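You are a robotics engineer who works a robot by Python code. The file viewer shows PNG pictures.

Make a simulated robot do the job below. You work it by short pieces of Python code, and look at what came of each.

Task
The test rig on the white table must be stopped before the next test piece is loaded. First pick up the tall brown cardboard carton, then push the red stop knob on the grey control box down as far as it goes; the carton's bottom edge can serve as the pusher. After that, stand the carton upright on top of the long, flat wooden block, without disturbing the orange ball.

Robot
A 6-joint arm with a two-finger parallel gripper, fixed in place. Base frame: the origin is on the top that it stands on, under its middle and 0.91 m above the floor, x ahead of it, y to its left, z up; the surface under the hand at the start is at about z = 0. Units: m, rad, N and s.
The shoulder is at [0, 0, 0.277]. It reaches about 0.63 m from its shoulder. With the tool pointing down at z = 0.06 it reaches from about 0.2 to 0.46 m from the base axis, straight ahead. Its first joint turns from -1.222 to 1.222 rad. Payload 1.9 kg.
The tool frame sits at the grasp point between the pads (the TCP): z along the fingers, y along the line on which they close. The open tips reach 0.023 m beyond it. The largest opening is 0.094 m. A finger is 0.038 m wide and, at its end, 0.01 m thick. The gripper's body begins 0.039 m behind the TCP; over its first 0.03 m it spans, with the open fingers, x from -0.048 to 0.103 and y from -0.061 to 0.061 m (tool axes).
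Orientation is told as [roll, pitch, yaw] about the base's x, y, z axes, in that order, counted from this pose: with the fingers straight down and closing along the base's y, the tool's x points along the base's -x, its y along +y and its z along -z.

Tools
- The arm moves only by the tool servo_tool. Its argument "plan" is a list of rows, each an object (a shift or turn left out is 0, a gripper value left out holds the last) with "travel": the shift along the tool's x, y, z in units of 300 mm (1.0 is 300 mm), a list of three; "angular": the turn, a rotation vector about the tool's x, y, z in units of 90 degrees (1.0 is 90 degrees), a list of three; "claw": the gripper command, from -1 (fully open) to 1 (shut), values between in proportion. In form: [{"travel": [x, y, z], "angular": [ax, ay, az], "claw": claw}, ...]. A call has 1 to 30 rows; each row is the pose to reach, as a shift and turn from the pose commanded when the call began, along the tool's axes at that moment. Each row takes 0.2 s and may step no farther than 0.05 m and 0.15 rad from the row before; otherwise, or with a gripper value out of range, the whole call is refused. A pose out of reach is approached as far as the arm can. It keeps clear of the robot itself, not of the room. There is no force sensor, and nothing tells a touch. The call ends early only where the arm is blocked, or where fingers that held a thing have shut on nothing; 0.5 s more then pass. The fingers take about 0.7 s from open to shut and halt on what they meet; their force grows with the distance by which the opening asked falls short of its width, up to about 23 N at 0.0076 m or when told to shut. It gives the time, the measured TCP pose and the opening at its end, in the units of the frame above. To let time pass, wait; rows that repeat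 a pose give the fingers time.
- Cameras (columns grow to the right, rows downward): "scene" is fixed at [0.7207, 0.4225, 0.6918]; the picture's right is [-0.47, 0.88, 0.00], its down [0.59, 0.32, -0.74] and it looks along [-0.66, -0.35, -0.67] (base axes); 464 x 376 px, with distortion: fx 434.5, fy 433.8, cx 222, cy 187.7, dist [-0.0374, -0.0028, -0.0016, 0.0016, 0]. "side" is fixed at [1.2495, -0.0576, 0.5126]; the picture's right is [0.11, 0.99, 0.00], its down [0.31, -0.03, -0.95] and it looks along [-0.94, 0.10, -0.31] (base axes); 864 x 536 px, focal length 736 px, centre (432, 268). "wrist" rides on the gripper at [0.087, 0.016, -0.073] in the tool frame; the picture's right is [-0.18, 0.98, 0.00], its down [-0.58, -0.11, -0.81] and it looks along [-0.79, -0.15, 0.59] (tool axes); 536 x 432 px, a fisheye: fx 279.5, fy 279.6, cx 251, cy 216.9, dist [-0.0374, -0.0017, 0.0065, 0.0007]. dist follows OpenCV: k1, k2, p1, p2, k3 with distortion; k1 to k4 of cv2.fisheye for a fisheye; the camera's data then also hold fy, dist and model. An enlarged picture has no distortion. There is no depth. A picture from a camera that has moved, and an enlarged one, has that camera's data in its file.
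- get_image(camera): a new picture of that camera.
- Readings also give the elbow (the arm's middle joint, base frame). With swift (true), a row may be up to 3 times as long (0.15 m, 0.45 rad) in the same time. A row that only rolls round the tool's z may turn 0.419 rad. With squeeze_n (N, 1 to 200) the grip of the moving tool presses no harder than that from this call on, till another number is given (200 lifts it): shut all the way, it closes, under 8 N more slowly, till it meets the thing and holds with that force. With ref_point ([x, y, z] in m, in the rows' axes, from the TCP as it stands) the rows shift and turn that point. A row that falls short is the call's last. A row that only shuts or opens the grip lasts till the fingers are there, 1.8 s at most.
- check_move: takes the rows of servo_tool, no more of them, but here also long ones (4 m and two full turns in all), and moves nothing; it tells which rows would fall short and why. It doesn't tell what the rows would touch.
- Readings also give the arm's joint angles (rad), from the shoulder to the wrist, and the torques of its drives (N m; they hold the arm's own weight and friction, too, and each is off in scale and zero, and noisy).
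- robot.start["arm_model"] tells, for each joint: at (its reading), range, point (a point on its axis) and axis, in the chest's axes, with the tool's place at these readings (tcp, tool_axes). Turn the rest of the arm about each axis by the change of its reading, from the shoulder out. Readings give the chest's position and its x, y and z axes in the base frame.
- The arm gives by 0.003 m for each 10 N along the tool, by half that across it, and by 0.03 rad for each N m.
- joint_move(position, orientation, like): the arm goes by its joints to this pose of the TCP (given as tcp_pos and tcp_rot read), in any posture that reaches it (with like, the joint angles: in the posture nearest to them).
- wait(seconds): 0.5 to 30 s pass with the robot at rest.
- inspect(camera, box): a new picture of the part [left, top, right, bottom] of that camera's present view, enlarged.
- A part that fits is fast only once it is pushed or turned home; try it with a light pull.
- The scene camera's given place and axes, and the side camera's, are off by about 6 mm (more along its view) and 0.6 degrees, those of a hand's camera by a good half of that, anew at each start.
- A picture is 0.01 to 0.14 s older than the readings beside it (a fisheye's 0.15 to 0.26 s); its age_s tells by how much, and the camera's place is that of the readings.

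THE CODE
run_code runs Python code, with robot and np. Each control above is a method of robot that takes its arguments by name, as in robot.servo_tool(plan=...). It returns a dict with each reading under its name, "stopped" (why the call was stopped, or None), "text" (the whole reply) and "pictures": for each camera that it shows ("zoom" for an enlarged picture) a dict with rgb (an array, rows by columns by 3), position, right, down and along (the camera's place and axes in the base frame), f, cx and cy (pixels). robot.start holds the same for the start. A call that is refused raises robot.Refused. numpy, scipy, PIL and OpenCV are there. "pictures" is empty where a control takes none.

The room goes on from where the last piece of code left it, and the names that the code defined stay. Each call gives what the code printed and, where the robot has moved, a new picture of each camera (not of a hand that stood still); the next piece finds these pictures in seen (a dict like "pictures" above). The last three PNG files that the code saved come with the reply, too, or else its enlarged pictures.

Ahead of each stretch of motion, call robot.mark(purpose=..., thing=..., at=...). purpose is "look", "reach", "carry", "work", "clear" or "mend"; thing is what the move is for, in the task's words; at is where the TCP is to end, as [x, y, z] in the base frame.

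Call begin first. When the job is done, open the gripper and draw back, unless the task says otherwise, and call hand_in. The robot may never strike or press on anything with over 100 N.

Request:
begin()

```text
The code runs in /workdir/runs/start0.
time: 0.0
tcp_pos: [0.2766, 0.0071, 0.3304]
tcp_rot: [0.003, -0.001, -0.001]
finger_gap: 0.0941
joint angles: [-0.024, 0.201, 0.0, 1.623, -0.463, 1.569, -0.44]
joint torques: [0.12, -4.68, 0.05, -3.01, 0.05, 0.04, 0.0]
elbow: [0.0721, 0.0022, 0.5277]
chest position: [0.0005, 0.0002, 0.2761]
chest axes: [[1.0, 0.0, 0.0], [0.0, 1.0, 0.0], [0.0, 0.0, 1.0]]
at 0 s; pictures: scene, wrist, side
```

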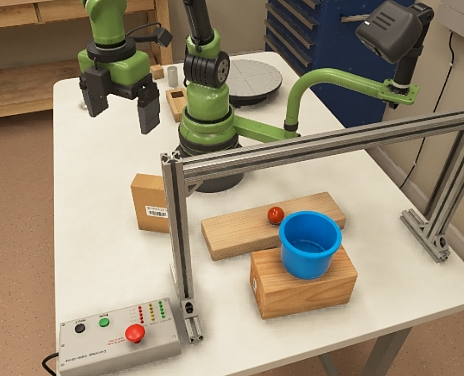

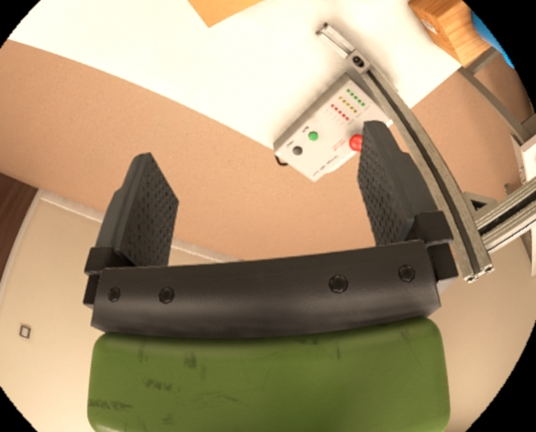

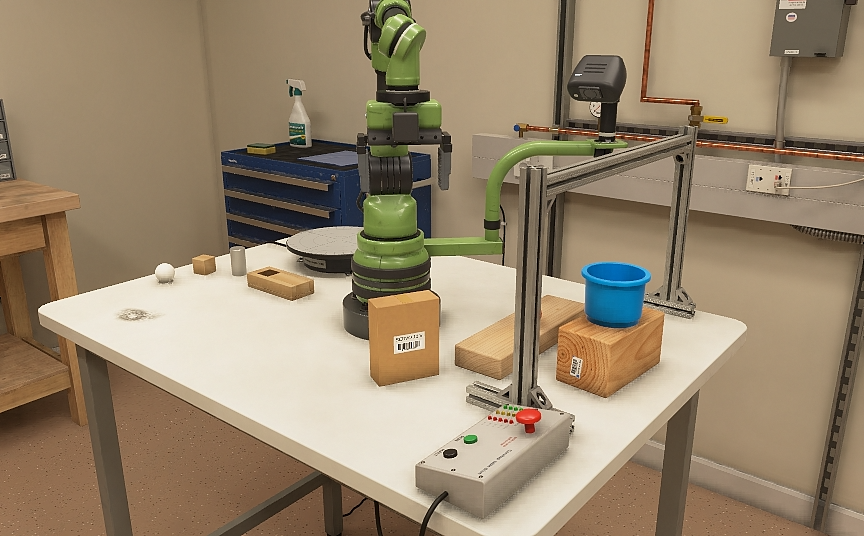

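```python
import json
print({k:(v if k!='pictures' else {c:{kk:vv for kk,vv in p.items() if kk!='rgb'} for c,p in v.items()}) for k,v in robot.start.items()})
from PIL import Image
Z={}
def insp(name,cam,box):
    r=robot.inspect(camera=cam,box=box)
    p=r['pictures']['zoom']
    Z[name]=p
    Image.fromarray(p['rgb']).save(name+'.png')
    print(name,p['rgb'].shape,{k:v for k,v in p.items() if k!='rgb'})
    return p
insp('s_carton','side',[340,270,480,400])
insp('c_carton','scene',[110,150,210,250])
insp('s_box','side',[400,370,600,530])
```

```text
{'stopped': None, 'text': 'time: 0.0\ntcp_pos: [0.2766, 0.0071, 0.3304]\ntcp_rot: [0.003, -0.001, -0.001]\nfinger_gap: 0.0941\njoint angles: [-0.024, 0.201, 0.0, 1.623, -0.463, 1.569, -0.44]\njoint torques: [0.12, -4.68, 0.05, -3.01, 0.05, 0.04, 0.0]\nelbow: [0.0721, 0.0022, 0.5277]\nchest position: [0.0005, 0.0002, 0.2761]\nchest axes: [[1.0, 0.0, 0.0], [0.0, 1.0, 0.0], [0.0, 0.0, 1.0]]', 'time': 0.0, 'tcp_pos': [0.2766, 0.0071, 0.3304], 'tcp_rot': [0.003, -0.001, -0.001], 'finger_gap': 0.0941, 'joint angles': [-0.024, 0.201, 0.0, 1.623, -0.463, 1.569, -0.44], 'joint torques': [0.12, -4.68, 0.05, -3.01, 0.05, 0.04, 0.0], 'elbow': [0.0721, 0.0022, 0.5277], 'chest position': [0.0005, 0.0002, 0.2761], 'chest axes': [[1.0, 0.0, 0.0], [0.0, 1.0, 0.0], [0.0, 0.0, 1.0]], 'pictures': {'scene': {'position': array([0.7207, 0.4225, 0.6918]), 'right': array([-0.4744,  0.8803,  0.    ]), 'down': array([ 0.588 ,  0.3169, -0.7442]), 'along': array([-0.6552, -0.3531, -0.6679]), 'f': 434.5, 'cx': 222.0, 'cy': 187.7, 'fy': 433.8, 'dist': array([-0.0374, -0.0028, -0.0016,  0.0016,  0.    ]), 'model': 'radial', 'age_s': 0.078}, 'wrist': {'position': array([0.1891, 0.0224, 0.4033]), 'right': array([1.831e-01, 9.831e-01, 3.000e-04]), 'down':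 array([ 0.5801, -0.1083,  0.8072]), 'along': array([ 0.7937, -0.1476, -0.5902]), 'f': 279.5, 'cx': 251.0, 'cy': 216.9, 'fy': 279.6, 'dist': array([-0.0374, -0.0017,  0.0065,  0.0007]), 'model': 'fisheye', 'age_s': 0.189}, 'side': {'position': array([ 1.2495, -0.0576,  0.5126]), 'right': array([0.11  , 0.9939, 0.    ]), 'down': array([ 0.3097, -0.0343, -0.9502]), 'along': array([-0.9444,  0.1045, -0.3116]), 'f': 736.3, 'cx': 432.0, 'cy': 268.0, 'age_s': 0.078}}, 'arm_model': {'at': [-0.02443, 0.20019, 0.0, 1.62316, -0.46164, 1.56957, -0.43947], 'range': [[-1.18682, 1.18682], [-1.46608, 2.05949], [0.0, 0.0], [0.03491, 2.56563], [-2.86234, 2.86234], [-2.86234, 2.86234], [-3.00197, 3.00197]], 'point': [[0.0, 0.0, -0.107], [0.0, 0.0, 0.0], [0.0154, 0.0004, 0.0758], [0.075, 0.0018, 0.2476], [0.1438, 0.0035, 0.255], [0.277, 0.0067, 0.2206], [0.2771, 0.0068, 0.1606]], 'axis': [[0.0, 0.0, -1.0], [-0.0243, 0.9997, 0.0], [0.0, 0.0, 0.0], [-0.0243, 0.9997, 0.0], [0.968, 0.0236, -0.2499], [0.3689, 0.7845, -0.4985], [0.0012, 0.0016, -1.0]], 'slides': [False, False, False, False, False, False, False], 'tcp': [0.2773, 0.007, 0.0536], 'tool_axes': [[-1.0, -0.0001, -0.0012], [-0.0001, 1.0, 0.0016], [0.0012, 0.0016, -1.0]]}}
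s_carton (536, 864, 3) {'position': array([ 1.2495, -0.0576,  0.5126]), 'right': array([0.11  , 0.9939, 0.    ]), 'down': array([ 0.3097, -0.0343, -0.9502]), 'along': array([-0.9444,  0.1045, -0.3116]), 'f': 3035.9, 'cx': 522.7, 'cy': -8.2, 'age_s': 0.078}
c_carton (380, 464, 3) {'position': array([0.7207, 0.4225, 0.6918]), 'right': array([-0.4744,  0.8803,  0.    ]), 'down': array([ 0.588 ,  0.3169, -0.7442]), 'along': array([-0.6552, -0.3531, -0.6679]), 'f': 1643.6, 'cx': 467.5, 'cy': 142.9, 'age_s': 0.078}
s_box (536, 864, 3) {'position': array([ 1.2495, -0.0576,  0.5126]), 'right': array([0.11  , 0.9939, 0.    ]), 'down': array([ 0.3097, -0.0343, -0.9502]), 'along': array([-0.9444,  0.1045, -0.3116]), 'f': 2466.7, 'cx': 204.2, 'cy': -341.7, 'age_s': 0.078}
at 0 s; pictures: s_carton.png, c_carton.png, s_box.png
```

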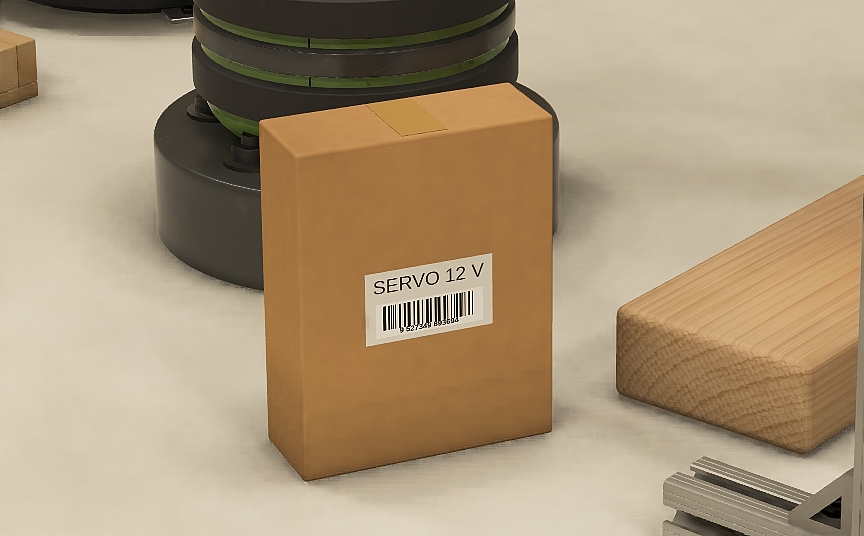

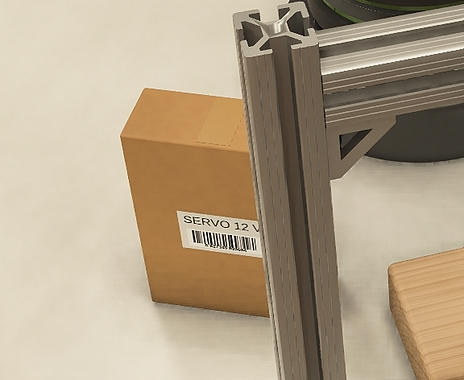

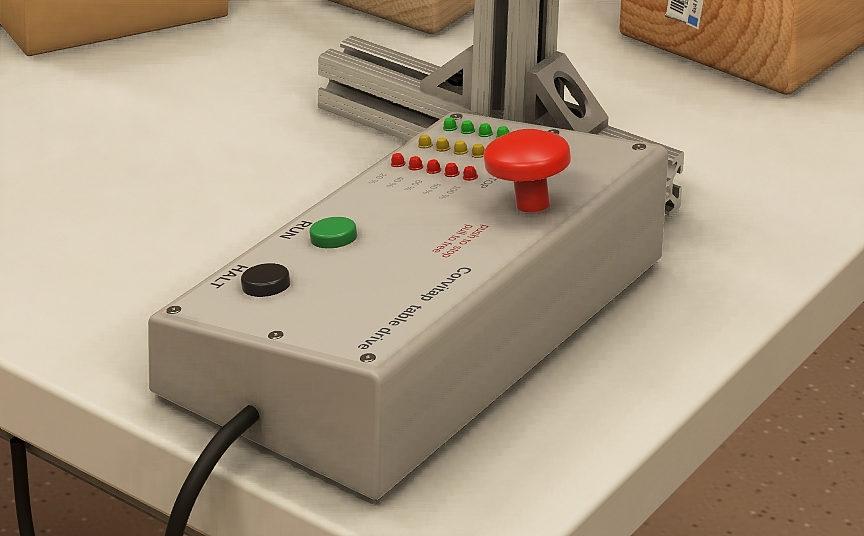

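```python
insp('c_box','scene',[50,280,210,376])
insp('c_block','scene',[190,170,370,320])
insp('s_block','side',[440,250,700,410])
```

```text
c_box (380, 464, 3) {'position': array([0.7207, 0.4225, 0.6918]), 'right': array([-0.4744,  0.8803,  0.    ]), 'down': array([ 0.588 ,  0.3169, -0.7442]), 'along': array([-0.6552, -0.3531, -0.6679]), 'f': 1235.8, 'cx': 498.1, 'cy': -200.5, 'age_s': 0.078}
c_block (380, 464, 3) {'position': array([0.7207, 0.4225, 0.6918]), 'right': array([-0.4744,  0.8803,  0.    ]), 'down': array([ 0.588 ,  0.3169, -0.7442]), 'along': array([-0.6552, -0.3531, -0.6679]), 'f': 1090.7, 'cx': 85.3, 'cy': 44.4, 'age_s': 0.078}
s_block (536, 864, 3) {'position': array([ 1.2495, -0.0576,  0.5126]), 'right': array([0.11  , 0.9939, 0.    ]), 'down': array([ 0.3097, -0.0343, -0.9502]), 'along': array([-0.9444,  0.1045, -0.3116]), 'f': 2446.9, 'cx': -26.6, 'cy': 62.0, 'age_s': 0.078}
at 0 s; pictures: c_box.png, c_block.png, s_block.png
```

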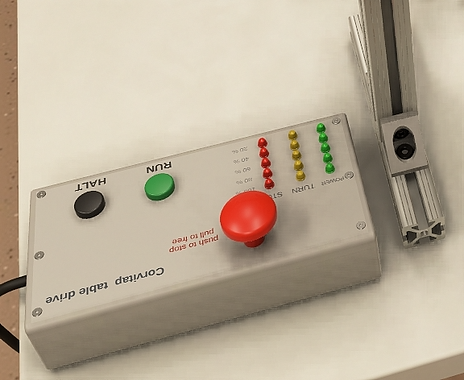

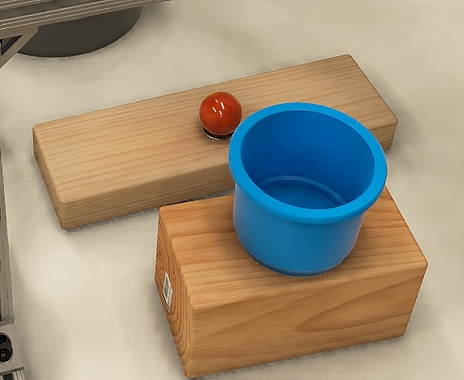

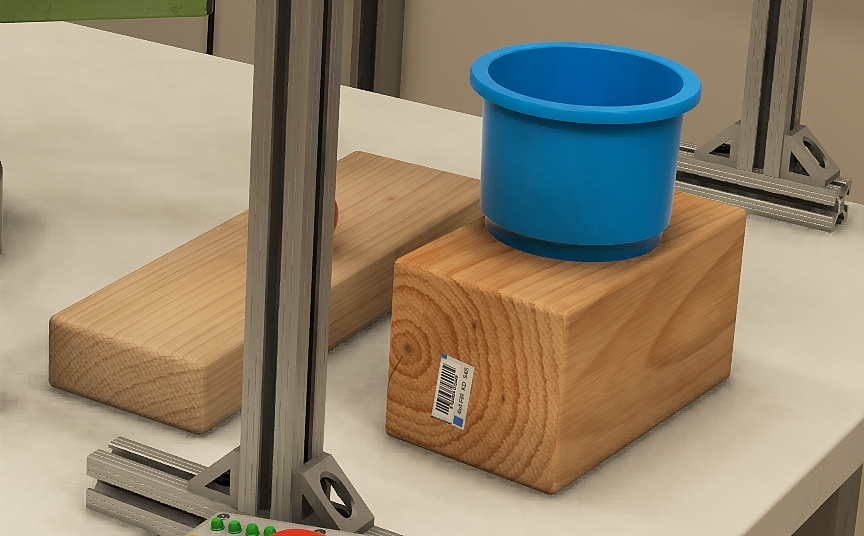

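```python
insp('s_frame','side',[480,100,740,260])
insp('s_grip','side',[320,60,500,210])
insp('c_all','scene',[0,0,464,376])
```

```text
s_frame (536, 864, 3) {'position': array([ 1.2495, -0.0576,  0.5126]), 'right': array([0.11  , 0.9939, 0.    ]), 'down': array([ 0.3097, -0.0343, -0.9502]), 'along': array([-0.9444,  0.1045, -0.3116]), 'f': 2446.9, 'cx': -159.5, 'cy': 560.4, 'age_s': 0.078}
s_grip (536, 864, 3) {'position': array([ 1.2495, -0.0576,  0.5126]), 'right': array([0.11  , 0.9939, 0.    ]), 'down': array([ 0.3097, -0.0343, -0.9502]), 'along': array([-0.9444,  0.1045, -0.3116]), 'f': 2631.1, 'cx': 510.6, 'cy': 743.3, 'age_s': 0.078}
c_all (380, 464, 3) {'position': array([0.7207, 0.4225, 0.6918]), 'right': array([-0.4744,  0.8803,  0.    ]), 'down': array([ 0.588 ,  0.3169, -0.7442]), 'along': array([-0.6552, -0.3531, -0.6679]), 'f': 425.6, 'cx': 222.4, 'cy': 189.0, 'age_s': 0.078}
at 0 s; pictures: s_frame.png, s_grip.png, c_all.png
```

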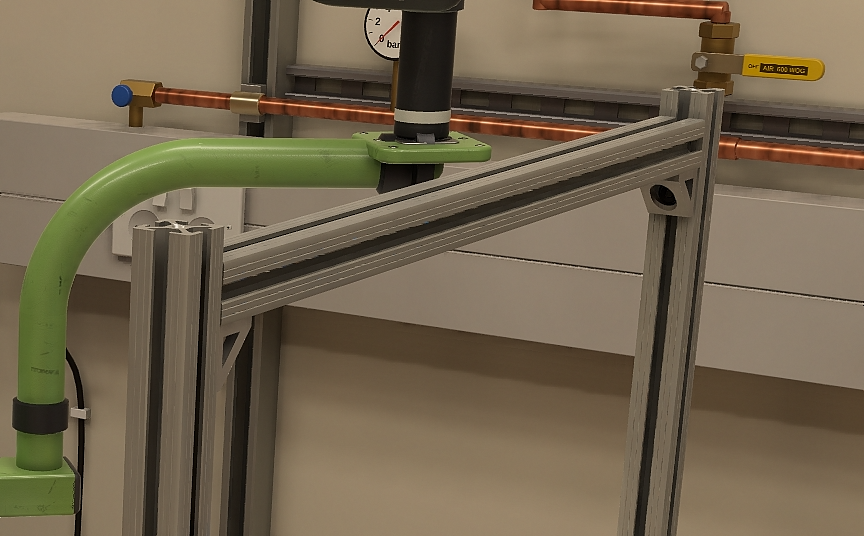

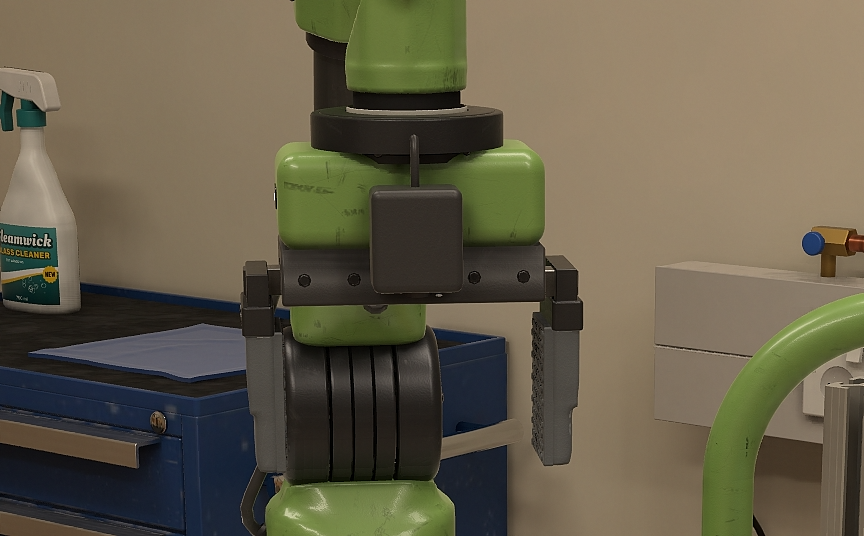

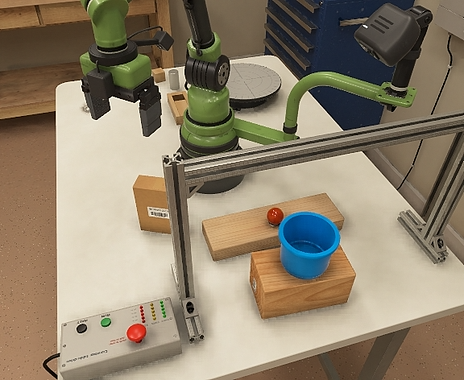

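```python
np.set_printoptions(precision=4,suppress=True)
def ray(p,u,v):
    d=np.array(p['along'])+np.array(p['right'])*(u-p['cx'])/p['f']+np.array(p['down'])*(v-p['cy'])/p.get('fy',p['f'])
    return np.array(p['position'],float),d/np.linalg.norm(d)
def onz(p,u,v,z=0):
    o,d=ray(p,u,v); return o+d*(z-o[2])/d[2]
def tri(*obs):
    A=np.zeros((3,3));b=np.zeros(3);rs=[]
    for p,u,v in obs:
        o,d=ray(p,u,v);M=np.eye(3)-np.outer(d,d);A+=M;b+=M@o;rs.append((o,M))
    x=np.linalg.solve(A,b)
    return x,[round(float(np.linalg.norm(M@(x-o))),4) for o,M in rs]
def proj(p,X):
    d=np.array(X)-p['position'];z=d@p['along']
    return np.array([p['cx']+p['f']*(d@p['right'])/z,p['cy']+p.get('fy',p['f'])*(d@p['down'])/z])
s=Z['s_carton'];c=Z['c_carton']
print('carton bottoms side',onz(s,306,481),onz(s,552,431),onz(s,268,436))
print('carton bottom scene',onz(c,153,302))
print('bottom FL',tri((s,306,481),(c,153,302)))
print('top FL',tri((s,296,157),(c,121,136)))
print('top BL',tri((s,259,121),(c,143,88)))
s=Z['s_box'];c=Z['c_box']
print('knob top',tri((s,528,146),(c,248,212)))
print('green',tri((s,333,226),(c,158,185)))
print('black',tri((s,265,273),(c,89,203)))
print('screw',tri((s,174,310),(c,41,193)),tri((s,367,357),(c,37,311)),tri((s,639,147),(c,361,226)),tri((s,456,116),(c,336,122)))
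print('box bottom corner',tri((s,377,502),(c,50,371)),onz(s,377,502),onz(c,50,371))
s=Z['s_block'];c=Z['c_block']
print('block top near-left',tri((s,52,317),(c,34,126)))
print('block top near-right',tri((s,203,367),(c,60,203)))
print('block bottom near-right',tri((s,203,435),(c,65,230)),onz(s,203,435),onz(c,65,230))
print('block top far-left',tri((s,357,151),(c,350,54)))
print('4x4',tri((s,566,315),(c,193,307)),tri((s,553,494),(c,189,378)),tri((s,746,210),(c,427,262)),tri((s,395,260),(c,161,207)))
print('post top',tri((Z['s_frame'],178,228),(Z['c_carton'],274,26)))
```

```text
carton bottoms side [ 0.2542 -0.0267  0.    ] [0.2238 0.067  0.    ] [ 0.2163 -0.0393  0.    ]
carton bottom scene [ 0.2462 -0.0364  0.    ]
bottom FL (array([ 0.252 , -0.0296,  0.0028]), [0.0046, 0.0046])
top FL (array([ 0.2524, -0.0298,  0.129 ]), [0.0041, 0.0041])
top BL (array([ 0.2172, -0.0418,  0.13  ]), [0.0043, 0.0043])
knob top (array([0.4795, 0.1404, 0.0739]), [0.0051, 0.0051])
green (array([0.4788, 0.0707, 0.0454]), [0.0048, 0.0048])
black (array([0.506 , 0.0427, 0.0447]), [0.0044, 0.0044])
screw (array([0.5122, 0.0097, 0.0369]), [0.0051, 0.0051]) (array([0.5698, 0.0667, 0.0521]), [0.005, 0.005]) (array([0.4482, 0.1911, 0.0528]), [0.0051, 0.0051]) (array([0.3909, 0.1343, 0.038 ]), [0.0047, 0.0047])
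box bottom corner (array([0.5799, 0.0695, 0.0035]), [0.0047, 0.0047]) [0.5806 0.0732 0.    ] [0.5763 0.0631 0.    ]
block top near-left (array([0.1946, 0.0932, 0.0399]), [0.0049, 0.0049])
block top near-right (array([0.2564, 0.1527, 0.0401]), [0.0056, 0.0056])
block bottom near-right (array([0.2525, 0.1545, 0.004 ]), [0.0056, 0.0056]) [0.2535 0.1586 0.    ] [0.245  0.1477 0.    ]
block top far-left (array([-0.0124,  0.2949,  0.04  ]), [0.0056, 0.0056])
4x4 (array([0.3277, 0.2926, 0.0904]), [0.006, 0.006]) (array([0.3252, 0.2945, 0.0037]), [0.0056, 0.0056]) (array([0.2211, 0.4168, 0.0908]), [0.0063, 0.0063]) (array([0.2613, 0.2378, 0.0901]), [0.0051, 0.0051])
post top (array([0.3704, 0.1623, 0.3511]), [0.0045, 0.0045])
at 0 s; pictures: none, as the robot has not moved
```

```python
insp('w_box','wrist',[265,60,405,190])
insp('c_grip','scene',[70,40,180,140])
insp('w_carton','wrist',[160,0,380,100])
```

```text
w_box (536, 536, 3) {'position': array([0.1891, 0.0224, 0.4033]), 'right': array([0.1831, 0.9831, 0.0003]), 'down': array([ 0.5801, -0.1083,  0.8072]), 'along': array([ 0.7937, -0.1476, -0.5902]), 'f': 790.2, 'cx': -39.9, 'cy': 599.1, 'age_s': 0.189}
c_grip (380, 464, 3) {'position': array([0.7207, 0.4225, 0.6918]), 'right': array([-0.4744,  0.8803,  0.    ]), 'down': array([ 0.588 ,  0.3169, -0.7442]), 'along': array([-0.6552, -0.3531, -0.6679]), 'f': 1630.9, 'cx': 599.2, 'cy': 559.7, 'age_s': 0.078}
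w_carton (536, 536, 3) {'position': array([0.1891, 0.0224, 0.4033]), 'right': array([0.1831, 0.9831, 0.0003]), 'down': array([ 0.5801, -0.1083,  0.8072]), 'along': array([ 0.7937, -0.1476, -0.5902]), 'f': 471.1, 'cx': 213.1, 'cy': 644.6, 'age_s': 0.189}
at 0 s; pictures: w_box.png, c_grip.png, w_carton.png
```

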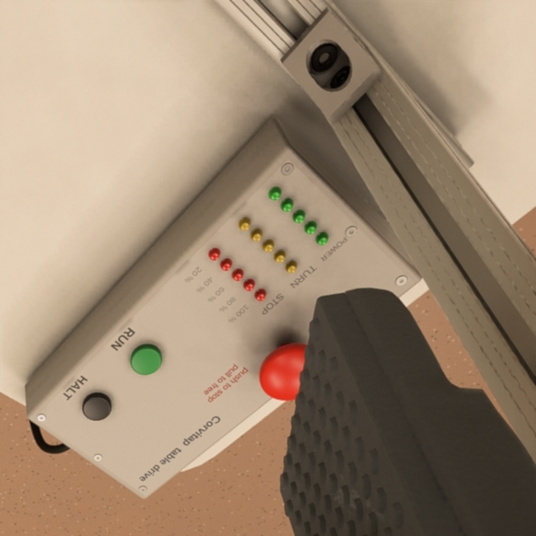

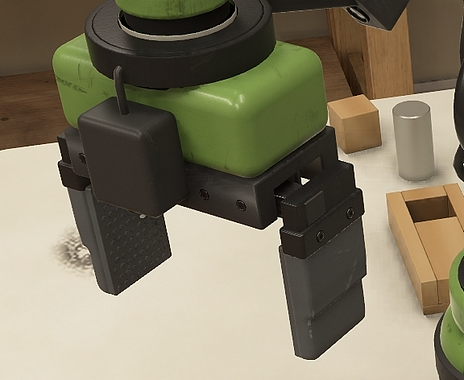

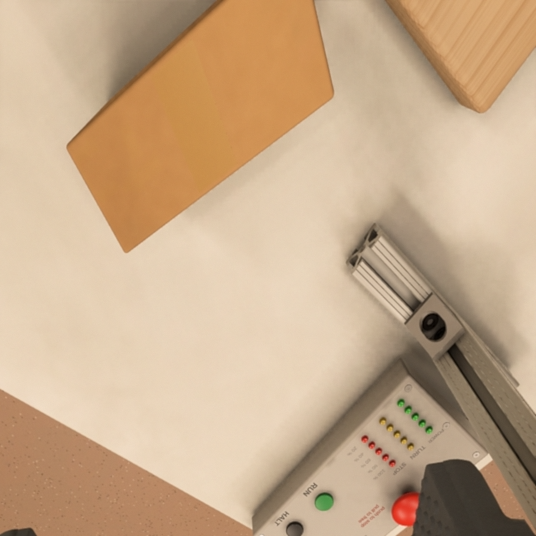

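```python
insp('s_base','side',[320,220,470,350])
insp('c_base','scene',[160,110,270,205])
insp('s_knob','side',[490,395,570,445])
```

```text
s_base (536, 864, 3) {'position': array([ 1.2495, -0.0576,  0.5126]), 'right': array([0.11  , 0.9939, 0.    ]), 'down': array([ 0.3097, -0.0343, -0.9502]), 'along': array([-0.9444,  0.1045, -0.3116]), 'f': 3035.9, 'cx': 584.6, 'cy': 197.9, 'age_s': 0.078}
c_base (380, 464, 3) {'position': array([0.7207, 0.4225, 0.6918]), 'right': array([-0.4744,  0.8803,  0.    ]), 'down': array([ 0.588 ,  0.3169, -0.7442]), 'along': array([-0.6552, -0.3531, -0.6679]), 'f': 1733.1, 'cx': 260.2, 'cy': 310.8, 'age_s': 0.078}
s_knob (536, 864, 3) {'position': array([ 1.2495, -0.0576,  0.5126]), 'right': array([0.11  , 0.9939, 0.    ]), 'down': array([ 0.3097, -0.0343, -0.9502]), 'along': array([-0.9444,  0.1045, -0.3116]), 'f': 7893.4, 'cx': -618.6, 'cy': -1361.4, 'age_s': 0.078}
at 0 s; pictures: s_base.png, c_base.png, s_knob.png
```

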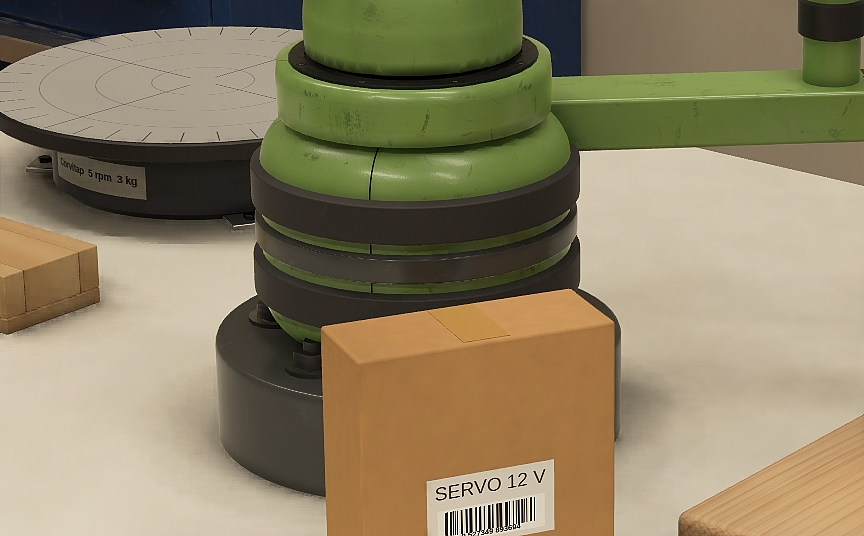

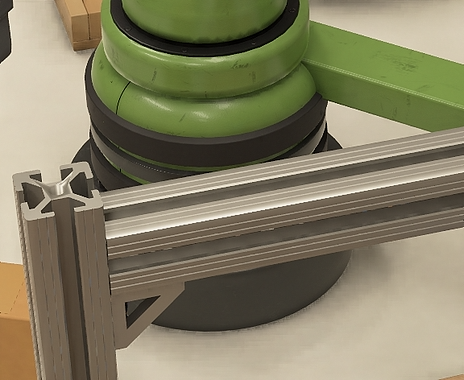

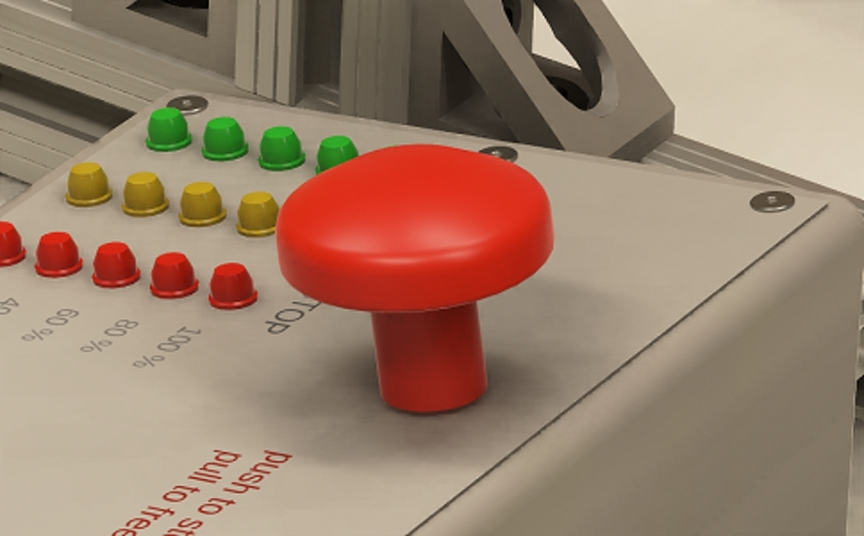

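```python
from scipy.spatial.transform import Rotation as R
from scipy.optimize import least_squares
R0=np.diag([-1.,1,-1])
def toolR(rpy): return R.from_euler('xyz',rpy).as_matrix()@R0
T0=np.array(robot.start['tcp_pos']);TR0=toolR(robot.start['tcp_rot'])
def camof(n): return {'s':'side','c':'scene','w':'wrist'}[n[0]]
feat={
'cBFL':[('s_carton',306,481),('c_carton',153,302)],
'cTFL':[('s_carton',296,157),('c_carton',121,136),('w_carton',126,253)],
'cTBL':[('s_carton',259,121),('c_carton',143,88),('w_carton',67,148)],
'cTFR':[('s_carton',552,116),('w_carton',334,96)],
'cBFR':[('s_carton',552,431)],
'green':[('s_box',333,226),('c_box',158,185),('w_box',146,361)],
'black':[('s_box',265,273),('c_box',89,203),('w_box',96,408)],
'sc1':[('s_box',174,310),('c_box',41,193),('w_box',41,418)],
'sc2':[('s_box',275,335),('c_box',39,255),('w_box',98,458)],
'sc3':[('s_box',367,357),('c_box',37,311),('w_box',143,489)],
'sc4':[('s_box',639,147),('c_box',361,226),('w_box',402,281)],
'sc5':[('s_knob',497,154),('c_box',349,175),('w_box',351,232)],
'sc6':[('s_box',456,116),('c_box',336,122),('w_box',287,169)],
'bNL':[('s_block',52,317),('c_block',34,126)],
'bNR':[('s_block',203,367),('c_block',60,203),('w_carton',482,111)],
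'bNRb':[('s_block',203,435),('c_block',65,230)],
'bFL':[('s_block',357,151),('c_block',350,54)],
'q1':[('s_block',566,315),('c_block',193,307)],
'q1b':[('s_block',553,494),('c_block',189,378)],
'q2':[('s_block',746,210),('c_block',427,262)],
'q3':[('s_block',395,260),('c_block',161,207)],
'boxb':[('s_box',377,502),('c_box',50,371)],
'post':[('s_frame',178,228),('c_carton',274,26)],
'g3':[('s_grip',474,277),('c_grip',204,195)],
'g4':[('s_grip',523,276),('c_grip',241,207)],
'g1':[('s_grip',304,280),('c_grip',83,159)],
'g2':[('s_grip',354,279)],
'fRi':[('s_grip',545,466),('c_grip',297,357)],
'fLi':[('s_grip',285,473),('c_grip',114,296)],
}
names=list(feat)
def adj(p,cam,cp):
    dp,dr=cp[cam][:3],cp[cam][3:]
    B=np.array([p['right'],p['down'],p['along']]).T
    B2=B@R.from_rotvec(dr).as_matrix()
    q=dict(p);q['position']=np.array(p['position'])+B@dp;q['right'],q['down'],q['along']=B2.T
    return q
X0=[]
for n in names:
    if len(feat[n])>1: X0.append(tri(*[(Z[a],u,v) for a,u,v in feat[n]])[0])
    elif n=='g2': X0.append(np.array([0.3,-0.015,0.38]))
    else: X0.append(onz(Z[feat[n][0][0]],*feat[n][0][1:]))
def unpack(x): return {'side':x[:6],'scene':x[6:12],'wrist':x[12:18]},dict(zip(names,x[18:].reshape(-1,3)))
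def res(x):
    cp,P=unpack(x);r=[]
    for cam,sp,sr in(('side',.004,.007),('scene',.004,.007),('wrist',.0022,.004)):
        r+=list(cp[cam][:3]/(sp*np.array([1,1,1.5])))+list(cp[cam][3:]/sr)
    A={a:adj(Z[a],camof(a),cp) for a in Z}
    for n in names:
        for a,u,v in feat[n]:
            r+=list((proj(A[a],P[n])-[u,v])/(1.5 if a!='s_knob' else 4))
    for n in('cBFL','cBFR','bNRb','q1b','boxb'): r.append((P[n][2]-0.0003)/.0007)
    r+=list((P['cTFL']-P['cBFL'])[:2]/.0007)+list((P['cTFR']-P['cBFR'])[:2]/.0007)
    for a,b in(('cTFL','cTBL'),('cTFL','cTFR'),('bNL','bNR'),('bNL','bFL'),('q1','q2'),('q1','q3'),('sc1','sc6'),('sc3','sc4')): r.append((P[a][2]-P[b][2])/.0007)
    L={n:TR0.T@(P[n]-T0) for n in('g1','g2','g3','g4','fRi','fLi')}
    r+=[(L['g1'][1]+L['g4'][1])/.002,(L['g2'][1]+L['g3'][1])/.002,(L['g2'][0]-L['g3'][0])/.001,(L['g2'][2]-L['g3'][2])/.001]
    r+=list((L['fRi']-[-.019,.047,.023])/[.003,.0015,.002])+list((L['fLi']-[-.019,-.047,.023])/[.003,.0015,.002])
    for a,u,v,sg in(('s_base',415.5,165,.0007),('s_base',418.5,340,.0007),('c_base',205,20,.002)):
        o,d=ray(A[a],u,v);n_=np.cross(d,[0,0,1]);n_/=np.linalg.norm(n_);r.append(o@n_/sg)
    return np.array(r)
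sol=least_squares(res,np.r_[np.zeros(18),np.ravel(X0)],x_scale=0.005)
CP,P=unpack(sol.x)
print(sol.cost,len(sol.fun),np.round(sol.fun[-30:],1));print(CP)
for n in names: print(n,P[n], TR0.T@(P[n]-T0) if n[0] in 'gf' and n!='green' else '')
```

```text
13.333498379385185 182 [-0.3  0.  -0.1 -0.   0.7  0.3 -0.4  0.  -0.  -0.2 -0.1  0.3  0.1 -0.1
  0.2 -0.1 -0.  -0.  -0.   0.  -0.1  0.1  0.7  0.4 -0.2 -0.7  0.2  0.1
 -0.1  0.5]
{'side': array([-0.0004,  0.0014,  0.0016,  0.0026, -0.0052, -0.0008]), 'scene': array([ 0.0039,  0.0041, -0.0041,  0.0013, -0.0016, -0.0013]), 'wrist': array([-0.0023, -0.    ,  0.0012, -0.0012, -0.0027,  0.0018])}
cBFL [ 0.25   -0.0324  0.0001] 
cTFL [ 0.2502 -0.0327  0.1265] 
cTBL [ 0.2136 -0.0451  0.1267] 
cTFR [0.2197 0.0611 0.1266] 
cBFR [0.2197 0.0611 0.0003] 
green [0.4772 0.0694 0.0422] 
black [0.5051 0.0412 0.0421] 
sc1 [0.5124 0.0086 0.0347] 
sc2 [0.5437 0.0397 0.0429] 
sc3 [0.5697 0.0661 0.0498] 
sc4 [0.4461 0.1906 0.0498] 
sc5 [0.4195 0.1641 0.0432] 
sc6 [0.3883 0.133  0.0348] 
bNL [0.1888 0.0908 0.0352] 
bNR [0.2498 0.1512 0.0349] 
bNRb [0.2487 0.153  0.0003] 
bFL [-0.0218  0.2936  0.0351] 
q1 [0.3236 0.2924 0.0866] 
q1b [0.3215 0.2941 0.0003] 
q2 [0.2149 0.4173 0.0867] 
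q3 [0.2567 0.2367 0.0865] 
boxb [0.5792 0.0688 0.0008] 
post [0.3661 0.1603 0.348 ] 
g3 [0.3037 0.0284 0.3781] [-0.0271  0.0215 -0.0476]
g4 [0.3039 0.0462 0.378 ] [-0.0273  0.0392 -0.0475]
g1 [ 0.3036 -0.0324  0.3779] [-0.0271 -0.0393 -0.0476]
g2 [ 0.3036 -0.0146  0.3781] [-0.0271 -0.0215 -0.0477]
fRi [0.2953 0.0552 0.3068] [-0.0187  0.048   0.0238]
fLi [ 0.2961 -0.0409  0.3069] [-0.0196 -0.0481  0.0234]
at 0 s; pictures: none, as the robot has not moved
```

```python
insp('s_arm','side',[330,0,480,120])
insp('c_arm','scene',[70,0,240,110])
insp('c_ball','scene',[245,190,305,240])
```

```text
s_arm (536, 864, 3) {'position': array([ 1.2495, -0.0576,  0.5126]), 'right': array([0.11  , 0.9939, 0.    ]), 'down': array([ 0.3097, -0.0343, -0.9502]), 'along': array([-0.9444,  0.1045, -0.3116]), 'f': 3288.9, 'cx': 552.6, 'cy': 1197.1, 'age_s': 0.078}
c_arm (380, 464, 3) {'position': array([0.7207, 0.4225, 0.6918]), 'right': array([-0.4744,  0.8803,  0.    ]), 'down': array([ 0.588 ,  0.3169, -0.7442]), 'along': array([-0.6552, -0.3531, -0.6679]), 'f': 1171.8, 'cx': 415.4, 'cy': 550.4, 'age_s': 0.078}
c_ball (380, 464, 3) {'position': array([0.7207, 0.4225, 0.6918]), 'right': array([-0.4744,  0.8803,  0.    ]), 'down': array([ 0.588 ,  0.3169, -0.7442]), 'along': array([-0.6552, -0.3531, -0.6679]), 'f': 3292.9, 'cx': -170.3, 'cy': -17.8, 'age_s': 0.078}
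at 0 s; pictures: s_arm.png, c_arm.png, c_ball.png
```

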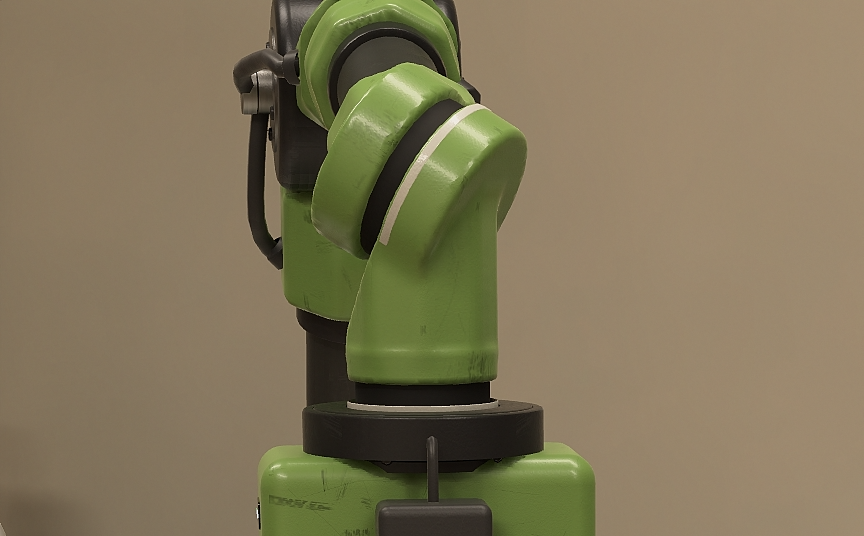

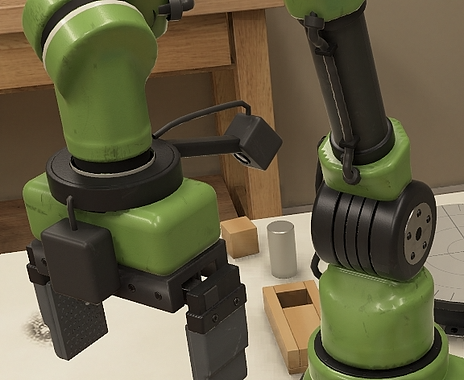

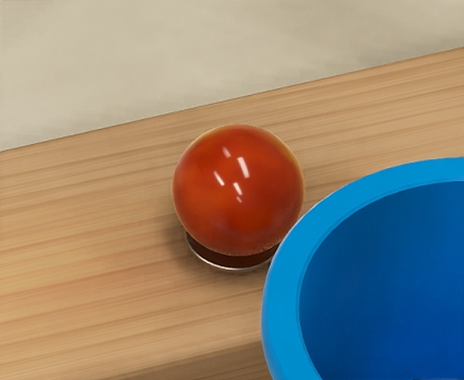

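```python
insp('c_knob','scene',[105,305,165,360])
insp('s_tt','side',[260,215,380,285])
insp('c_far','scene',[380,100,464,280])
```

```text
c_knob (380, 464, 3) {'position': array([0.7207, 0.4225, 0.6918]), 'right': array([-0.4744,  0.8803,  0.    ]), 'down': array([ 0.588 ,  0.3169, -0.7442]), 'along': array([-0.6552, -0.3531, -0.6679]), 'f': 2920.2, 'cx': 822.9, 'cy': -793.7, 'age_s': 0.078}
s_tt (536, 864, 3) {'position': array([ 1.2495, -0.0576,  0.5126]), 'right': array([0.11  , 0.9939, 0.    ]), 'down': array([ 0.3097, -0.0343, -0.9502]), 'along': array([-0.9444,  0.1045, -0.3116]), 'f': 5301.5, 'cx': 1238.4, 'cy': 397.6, 'age_s': 0.078}
c_far (380, 464, 3) {'position': array([0.7207, 0.4225, 0.6918]), 'right': array([-0.4744,  0.8803,  0.    ]), 'down': array([ 0.588 ,  0.3169, -0.7442]), 'along': array([-0.6552, -0.3531, -0.6679]), 'f': 905.1, 'cx': -55.0, 'cy': 184.5, 'age_s': 0.078}
at 0 s; pictures: c_knob.png, s_tt.png, c_far.png
```

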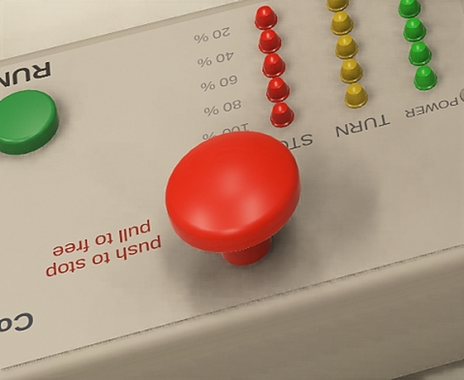

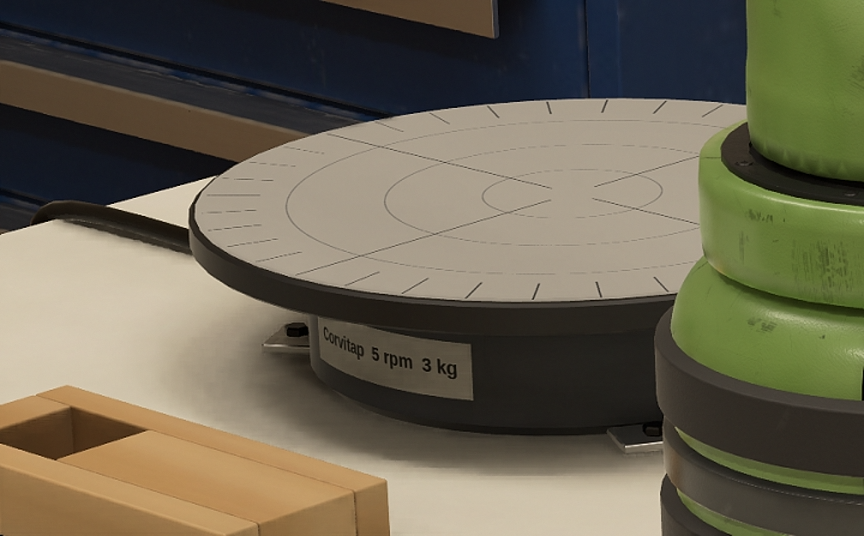

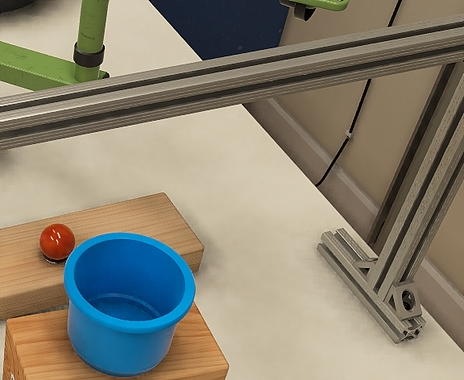

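```python
A=lambda n: adj(Z[n],camof(n),CP)
S=np.array([P['sc%d'%i] for i in range(1,7)]);Sc=S.mean(0)
n_p=np.linalg.svd(S-Sc)[2][2];n_p*=np.sign(n_p[2]);print('panel normal',n_p,np.degrees(np.arccos(n_p[2])),np.degrees(np.arctan2(-n_p[1],-n_p[0])))
def onplane(p,u,v,c,n):
    o,d=ray(p,u,v);return o+d*((c-o)@n)/(d@n)
stem=onplane(A('s_knob'),434,393,Sc-0.0005*n_p,n_p);print('stem base',stem)
cap,e=tri((A('s_knob'),415,240),(A('c_knob'),233,191));print('cap centre',cap,e,'height',(cap-stem)@n_p, 'lat',(cap-stem)-n_p*((cap-stem)@n_p))
print('cap diam',276/7893.4*((cap-A('s_knob')['position'])@A('s_knob')['along']))
for h in(0,.01,.015,.02,.025,.028,.03): print(h,proj(A('s_knob'),stem+h*n_p),proj(A('c_knob'),stem+h*n_p),proj(A('w_box'),stem+h*n_p))
cb=A('c_ball')
ring=onz(cb,233,232,0.036);print('ring',ring)
for z in(.05,.052,.054): 
    b=onz(cb,238,190,z);print(b,'r',66/3292.9*((b-cb['position'])@cb['along']),proj(A('s_block'),b))
ub=P['bFL']-P['bNL'];print(np.linalg.norm(ub));ub/=np.linalg.norm(ub);vb=np.array([ub[1],-ub[0],0]);print(ub,np.degrees(np.arctan2(ub[1],ub[0])))
ball=onz(cb,238,190,.053)
print('ball in block',(ball-P['bNL'])@ub,(ball-P['bNL'])@vb,'NR',(P['bNR']-P['bNL'])@ub,(P['bNR']-P['bNL'])@vb)
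print('FR',[(onz(A('c_block'),398,121,.035)-P['bNL'])@k for k in(ub,vb)])
cc=A('c_base')
print('post corners',[onz(cc,u,v,.348) for u,v in((13,175),(88,162),(103,205),(25,221))])
print('far post',onz(A('s_frame'),692,90,.348))
print('bucket rim',tri((A('s_block'),585,78),(A('c_block'),307,160)))
o,d=ray(A('c_arm'),252,140)
print([TR0.T@(o+d*t-T0) for t in (0.70,0.71,0.72,0.73)])
print('front box',[TR0.T@(tri((A('s_grip'),a,b),(A('c_grip'),c_,d_))[0]-T0) for a,b,c_,d_ in((461,192,140,150),(461,290,156,215),(372,192,79,122))])
print('green body',TR0.T@(tri((A('s_grip'),541,155),(A('c_grip'),245,135))[0]-T0))
```

```text
panel normal [-0.1289 -0.1293  0.9832] 10.520520640374912 45.099035839817965
stem base [0.4801 0.1419 0.0475]
cap centre [0.4782 0.1392 0.0662] [0.0003, 0.0003] height 0.01895874399108987 lat [ 0.0005 -0.0002  0.    ]
cap diam 0.030960852745881336
0 [433.8194 393.2223] [248.1582 244.6458] [286.0269 351.484 ]
0.01 [423.4127 310.7914] [241.5202 216.4371] [288.3544 361.5087]
0.015 [418.1922 269.44  ] [238.1629 202.17  ] [289.5462 366.642 ]
0.02 [412.9602 227.9976] [234.7797 187.7927] [290.7574 371.8586]
0.025 [407.7167 186.464 ] [231.3703 173.3041] [291.9883 377.1605]
0.028 [404.565  161.4998] [229.3119 164.5568] [292.7366 380.3834]
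0.03 [402.4616 144.8387] [227.9343 158.7026] [293.2396 382.5497]
ring [0.1178 0.2266 0.036 ]
[0.1155 0.2258 0.05  ] r 0.01800790028439102 [296.0888 220.6479]
[0.1174 0.2264 0.052 ] r 0.017951751963563013 [298.3311 218.3038]
[0.1193 0.2271 0.054 ] r 0.017895603642735004 [300.5819 215.9507]
0.2923205352698816
[-0.7203  0.6937 -0.0001] 136.0796325486807
ball in block 0.1449993369206072 0.049053554125965224 NR -0.0020317001507125544 0.08578935074016478
FR [np.float64(0.291279782905615), np.float64(0.08654919540103939)]
post corners [array([0.3666, 0.1436, 0.348 ]), array([0.349 , 0.1612, 0.348 ]), array([0.3659, 0.1778, 0.348 ]), array([0.3845, 0.1605, 0.348 ])]
far post [0.0041 0.5227 0.348 ]
bucket rim (array([0.2333, 0.3271, 0.1613]), [0.0004, 0.0004])
[array([ 0.0728,  0.0362, -0.0951]), array([ 0.0802,  0.0307, -0.0913]), array([ 0.0876,  0.0251, -0.0876]), array([ 0.0951,  0.0196, -0.0838])]
front box [array([-0.0506,  0.0161, -0.0783]), array([-0.047 ,  0.0147, -0.0465]), array([-0.0472, -0.015 , -0.0793])]
green body [-0.0303  0.0479 -0.0859]
at 0 s; pictures: none, as the robot has not moved
```

```python
AM=robot.start['arm_model'];q_at=np.array(AM['at']);JP=np.array(AM['point'])+[0,0,.277];JA=np.array(AM['axis'],float)
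TCPm=np.array(AM['tcp'])+[0,0,.277];TRm=R.from_matrix(np.array(AM['tool_axes']).T).as_matrix();RG=np.array(AM['range'])
JI=[0,1,3,4,5,6]
def fk(q):
    M=np.eye(3);t=np.zeros(3);fr={}
    for i in JI:
        Ri=R.from_rotvec(JA[i]/np.linalg.norm(JA[i])*(q[i]-q_at[i])).as_matrix()
        t=t+M@(JP[i]-Ri@JP[i]);M=M@Ri;fr[i]=(M,t)
    return M@TCPm+t,M@TRm,fr
def ik(p,Rm,q0):
    def f(x):
        q=np.zeros(7);q[JI]=x;a,b,_=fk(q)
        return np.r_[a-p,0.2*R.from_matrix(b@Rm.T).as_rotvec(),1e-4*(x-q0[JI])]
    s=least_squares(f,np.clip(q0[JI],RG[JI,0]+1e-6,RG[JI,1]-1e-6),bounds=(RG[JI,0],RG[JI,1]));q=np.zeros(7);q[JI]=s.x
    return q,np.linalg.norm(s.fun[:6])
def boxpts(lo,hi,n=5):
    g=np.stack(np.meshgrid(*[np.linspace(a,b,n) for a,b in zip(lo,hi)]),-1).reshape(-1,3);return g
GD=0.0925 # TCP to carton bottom
toolpts={'body':np.r_[boxpts([-.032,-.05,-.09],[.032,.05,-.039]),boxpts([-.052,-.017,-.08],[-.03,.017,-.045],3)],
 'cam':boxpts([.078,-.002,-.103],[.118,.04,-.06],3),'carton':boxpts([-.05,-.02,GD-.127],[.05,.02,GD],7),'fing':boxpts([-.019,-.034,-.04],[.019,.034,.023],3)}
def obox(c,az,half):
    return (np.array(c),R.from_euler('z',az,degrees=True).as_matrix(),np.array(half))
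OB={'post':obox([.3665,.1608,.174],45,[.014,.014,.174]),'beam':obox([.185,.342,.33],135,[.256,.014,.016]),'foot':obox([.3665,.1608,.028],45,[.08,.014,.028]),
 'ctl':obox([.479,.10,.026],45,[.047,.094,.026]),'knob':obox([.4775,.139,.06],45,[.016,.016,.015]),'bucket':obox([.2333,.3271,.08],41,[.056,.085,.082]),
 'ball':obox([.118,.2267,.053],46,[.018,.018,.018]),'block':obox([.1146,.223,.0175],46,[.045,.148,.0175]),'base':obox([0,0,.16],0,[.075,.075,.16])}
def dbox(X,o):
    c,M,h=o;L=np.abs((X-c)@M)-h
    return np.linalg.norm(np.maximum(L,0),axis=1)+np.minimum(L.max(1),0)
def clear(q,skip=()):
    p,M,fr=fk(q);out={}
    parts={k:(v@M.T+p,0) for k,v in toolpts.items()}
    el=fr[1][0]@JP[3]+fr[1][1];f0=fr[3][0]@JP[4]+fr[3][1];w=fr[3][0]@JP[5]+fr[3][1]
    parts['fore']=(np.r_[np.linspace(el,f0,4),np.linspace(f0,w,8)],.036);parts['wrist']=(w[None],.045);parts['flange']=(np.linspace(w,p-.1*M[:,2],4),.036)
    for k,(X,r) in parts.items():
        for n,o in OB.items():
            if k in skip or n in skip: continue
            out[k+'-'+n]=round(float(dbox(X,o).min()-r),3)
    return sorted(out.items(),key=lambda kv:kv[1])
ktop=stem+0.0265*n_p
def presspose(az,tilt,h=0.0265):
    x=np.array([np.cos(np.radians(az)),np.sin(np.radians(az)),0]);x-=n_p*(x@n_p);x/=np.linalg.norm(x)
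    z=-n_p;y=np.cross(z,x);M=np.c_[x,y,z]@R.from_euler('y',tilt,degrees=True).as_matrix()
    return stem+h*n_p-M@np.array([-.049,0,GD]),M
cc_=(P['cTBL']+P['cTFR'])/2;d_=P['cTFR']-P['cTFL'];psi_g=np.arctan2(d_[1],d_[0])-np.pi
print(cc_,np.degrees(psi_g))
pg=np.array([cc_[0],cc_[1],GD]);Rg=toolR([0,0,psi_g])
qg,e=ik(pg,Rg,np.array([0,.5,0,2.4,0,.2,1.2]));print('grasp',qg,e)
for az in(45,55,65,75,90,105):
  for tilt in(15,22,28):
    p,M=presspose(az,tilt);q,e=ik(p,M,np.array([-.1,1,0,1,.3,.8,1.5]))
    print(az,tilt,p,np.round(q,2),round(e,4),clear(q,('knob','ctl'))[:3])
```

```text
[0.2167 0.008  0.1267] -71.9997067087326
grasp [-0.0375  0.6886  0.      2.4034 -0.0161  0.0572  1.2815] 1.06847235833445e-07
45 15 [0.4798 0.1416 0.1782] [-0.21  1.09  0.    0.82  0.04  1.02  2.13] 0.0 [('fore-post', 0.026), ('body-post', 0.03), ('wrist-post', 0.035)]
45 22 [0.4708 0.1325 0.1779] [-0.17  0.98  0.    1.13  0.37  0.73  1.95] 0.0 [('body-post', 0.03), ('wrist-post', 0.038), ('fore-post', 0.042)]
45 28 [0.4631 0.1248 0.1765] [-0.13  0.92  0.    1.32  0.74  0.59  1.62] 0.0 [('body-post', 0.03), ('flange-post', 0.044), ('fing-post', 0.046)]
55 15 [0.4767 0.1442 0.1781] [-0.2   1.11  0.    0.79  0.06  1.08  1.92] 0.0 [('fore-post', 0.029), ('body-post', 0.031), ('wrist-post', 0.038)]
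55 22 [0.4693 0.1338 0.1779] [-0.15  1.    0.    1.07  0.37  0.84  1.72] 0.0 [('body-post', 0.031), ('wrist-post', 0.046), ('fore-post', 0.048)]
55 28 [0.4632 0.1248 0.1765] [-0.11  0.95  0.    1.24  0.67  0.74  1.45] 0.0 [('body-post', 0.031), ('fing-post', 0.048), ('flange-post', 0.052)]
65 15 [0.4731 0.1463 0.1779] [-0.2   1.12  0.    0.75  0.06  1.16  1.71] 0.0 [('body-post', 0.029), ('fore-post', 0.031), ('wrist-post', 0.042)]
65 22 [0.4677 0.1347 0.1778] [-0.14  1.04  0.    0.99  0.34  0.97  1.52] 0.0 [('body-post', 0.03), ('fing-post', 0.048), ('flange-post', 0.053)]
65 28 [0.4632 0.1248 0.1765] [-0.09  1.    0.    1.14  0.58  0.9   1.3 ] 0.0 [('body-post', 0.032), ('fing-post', 0.049), ('flange-post', 0.06)]
75 15 [0.4692 0.1477 0.1776] [-0.19  1.15  0.    0.7   0.04  1.24  1.51] 0.0 [('body-post', 0.025), ('fore-post', 0.032), ('fore-beam', 0.045)]
75 22 [0.4659 0.1354 0.1776] [-0.13  1.08  0.    0.89  0.28  1.11  1.34] 0.0 [('body-post', 0.028), ('fing-post', 0.046), ('carton-foot', 0.057)]
75 28 [0.4632 0.1248 0.1765] [-0.07  1.06  0.    1.    0.47  1.07  1.16] 0.0 [('body-post', 0.032), ('fing-post', 0.048), ('carton-post', 0.059)]
90 15 [0.4632 0.1485 0.1769] [-0.19  1.19  0.    0.6  -0.    1.39  1.22] 0.0 [('body-post', 0.019), ('fore-post', 0.034), ('fing-post', 0.039)]
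90 22 [0.4631 0.1357 0.1773] [-0.12  1.17  0.    0.69  0.16  1.36  1.08] 0.0 [('body-post', 0.026), ('fing-post', 0.043), ('carton-post', 0.05)]
90 28 [0.4632 0.1248 0.1765] [-0.06  1.17  0.    0.73  0.28  1.37  0.95] 0.0 [('body-post', 0.038), ('fing-post', 0.045), ('carton-post', 0.052)]
105 15 [0.4572 0.1477 0.176 ] [-0.19  1.25  0.    0.45 -0.09  1.57  0.93] 0.0 [('body-post', 0.017), ('fing-post', 0.033), ('fore-post', 0.034)]
105 22 [0.4604 0.1354 0.1769] [-0.12  1.38  0.    0.21 -0.06  1.78  0.81] 0.0004 [('body-post', 0.032), ('fing-post', 0.037), ('carton-post', 0.039)]
105 28 [0.4633 0.1248 0.1765] [-0.07  1.4   0.    0.21  0.03  1.81  0.73] 0.0042 [('cam-post', 0.037), ('fing-post', 0.039), ('carton-post', 0.04)]
at 0 s; pictures: none, as the robot has not moved
```

```python
from scipy.interpolate import PchipInterpolator, CubicSpline
CMD={'p':np.array([0.2770,0.0070,0.3305]),'R':toolR([0.002,-0.001,-0.0005])}
def rows_of(poses,claw=None):
    rows=[]
    for i,(p,M) in enumerate(poses):
        r={'travel':(CMD['R'].T@(p-CMD['p'])/.3).tolist(),'angular':(R.from_matrix(CMD['R'].T@M).as_rotvec()/(np.pi/2)).tolist()}
        if claw is not None: r['claw']=float(claw[i] if hasattr(claw,'__len__') else claw)
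        rows.append(r)
    return rows
def steps(poses):
    ps=[(CMD['p'],CMD['R'])]+list(poses)
    return max(np.linalg.norm(b[0]-a[0]) for a,b in zip(ps,ps[1:])),max(R.from_matrix(a[1].T@b[1]).magnitude() for a,b in zip(ps,ps[1:]))
def go(poses,claw=None,**kw):
    global last
    last=robot.servo_tool(plan=rows_of(poses,claw),**kw)
    print(last['text'])
    p=np.array(last['tcp_pos']);M=toolR(last['tcp_rot'])
    print('stopped',last['stopped'],'err',p-poses[-1][0],R.from_matrix(M@poses[-1][1].T).as_rotvec())
    if last['stopped'] is None: CMD['p'],CMD['R']=poses[-1]
    else: CMD['p'],CMD['R']=p,M
    return last
ss=lambda t:(lambda u:u*u*(3-2*u))(np.clip(t,0,1))
def slerp(Ra,Rb,s): return Ra@R.from_rotvec(s*R.from_matrix(Ra.T@Rb).as_rotvec()).as_matrix()
N=19
zf=CubicSpline([0,12,N],[CMD['p'][2],0.172,pg[2]],bc_type='clamped')
poses=[]
for i in range(1,N+1):
    s=ss(i/13);p=CMD['p']+(pg-CMD['p'])*s;p[2]=zf(i);poses.append((p,slerp(CMD['R'],Rg,s)))
print(steps(poses))
q=q_at.copy()
for p,M in poses:
    q,e=ik(p,M,q);print(p,np.round(q,2),round(e,4))
chk=robot.check_move(plan=rows_of(poses,-1));print(chk['text'])
```

```text
(np.float64(0.01921113952254888), 0.14465274008798168)
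[0.276  0.007  0.3288] [-0.02  0.2   0.    1.64 -0.46  1.56 -0.41] 0.0
[0.2732 0.0071 0.3238] [-0.02  0.19  0.    1.67 -0.44  1.52 -0.34] 0.0
[0.2688 0.0071 0.3159] [-0.03  0.18  0.    1.73 -0.42  1.47 -0.23] 0.0
[0.2634 0.0072 0.3055] [-0.03  0.17  0.    1.79 -0.4   1.39 -0.09] 0.0
[0.2571 0.0073 0.2928] [-0.03  0.16  0.    1.87 -0.37  1.31  0.08] 0.0
[0.2503 0.0075 0.2783] [-0.03  0.15  0.    1.95 -0.33  1.21  0.25] 0.0
[0.2434 0.0076 0.2623] [-0.03  0.16  0.    2.03 -0.3   1.11  0.43] 0.0
[0.2366 0.0077 0.2452] [-0.03  0.17  0.    2.12 -0.27  1.    0.61] 0.0
[0.2303 0.0078 0.2272] [-0.03  0.2   0.    2.19 -0.23  0.88  0.78] 0.0
[0.2248 0.0079 0.2088] [-0.04  0.23  0.    2.26 -0.2   0.76  0.93] 0.0
[0.2205 0.008  0.1903] [-0.04  0.28  0.    2.32 -0.16  0.63  1.05] 0.0
[0.2177 0.008  0.172 ] [-0.04  0.34  0.    2.36 -0.13  0.51  1.14] 0.0
[0.2167 0.008  0.1543] [-0.04  0.41  0.    2.38 -0.1   0.4   1.19] 0.0
[0.2167 0.008  0.1378] [-0.04  0.48  0.    2.4  -0.08  0.3   1.22] 0.0
[0.2167 0.008  0.123 ] [-0.04  0.55  0.    2.41 -0.06  0.22  1.24] 0.0
[0.2167 0.008  0.1105] [-0.04  0.6   0.    2.41 -0.04  0.15  1.26] 0.0
[0.2167 0.008  0.1009] [-0.04  0.65  0.    2.41 -0.03  0.1   1.27] 0.0
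[0.2167 0.008  0.0947] [-0.04  0.68  0.    2.4  -0.02  0.07  1.28] 0.0
[0.2167 0.008  0.0925] [-0.04  0.69  0.    2.4  -0.02  0.06  1.28] 0.0
every row is in reach
at 0 s; pictures: scene, wrist, side
```

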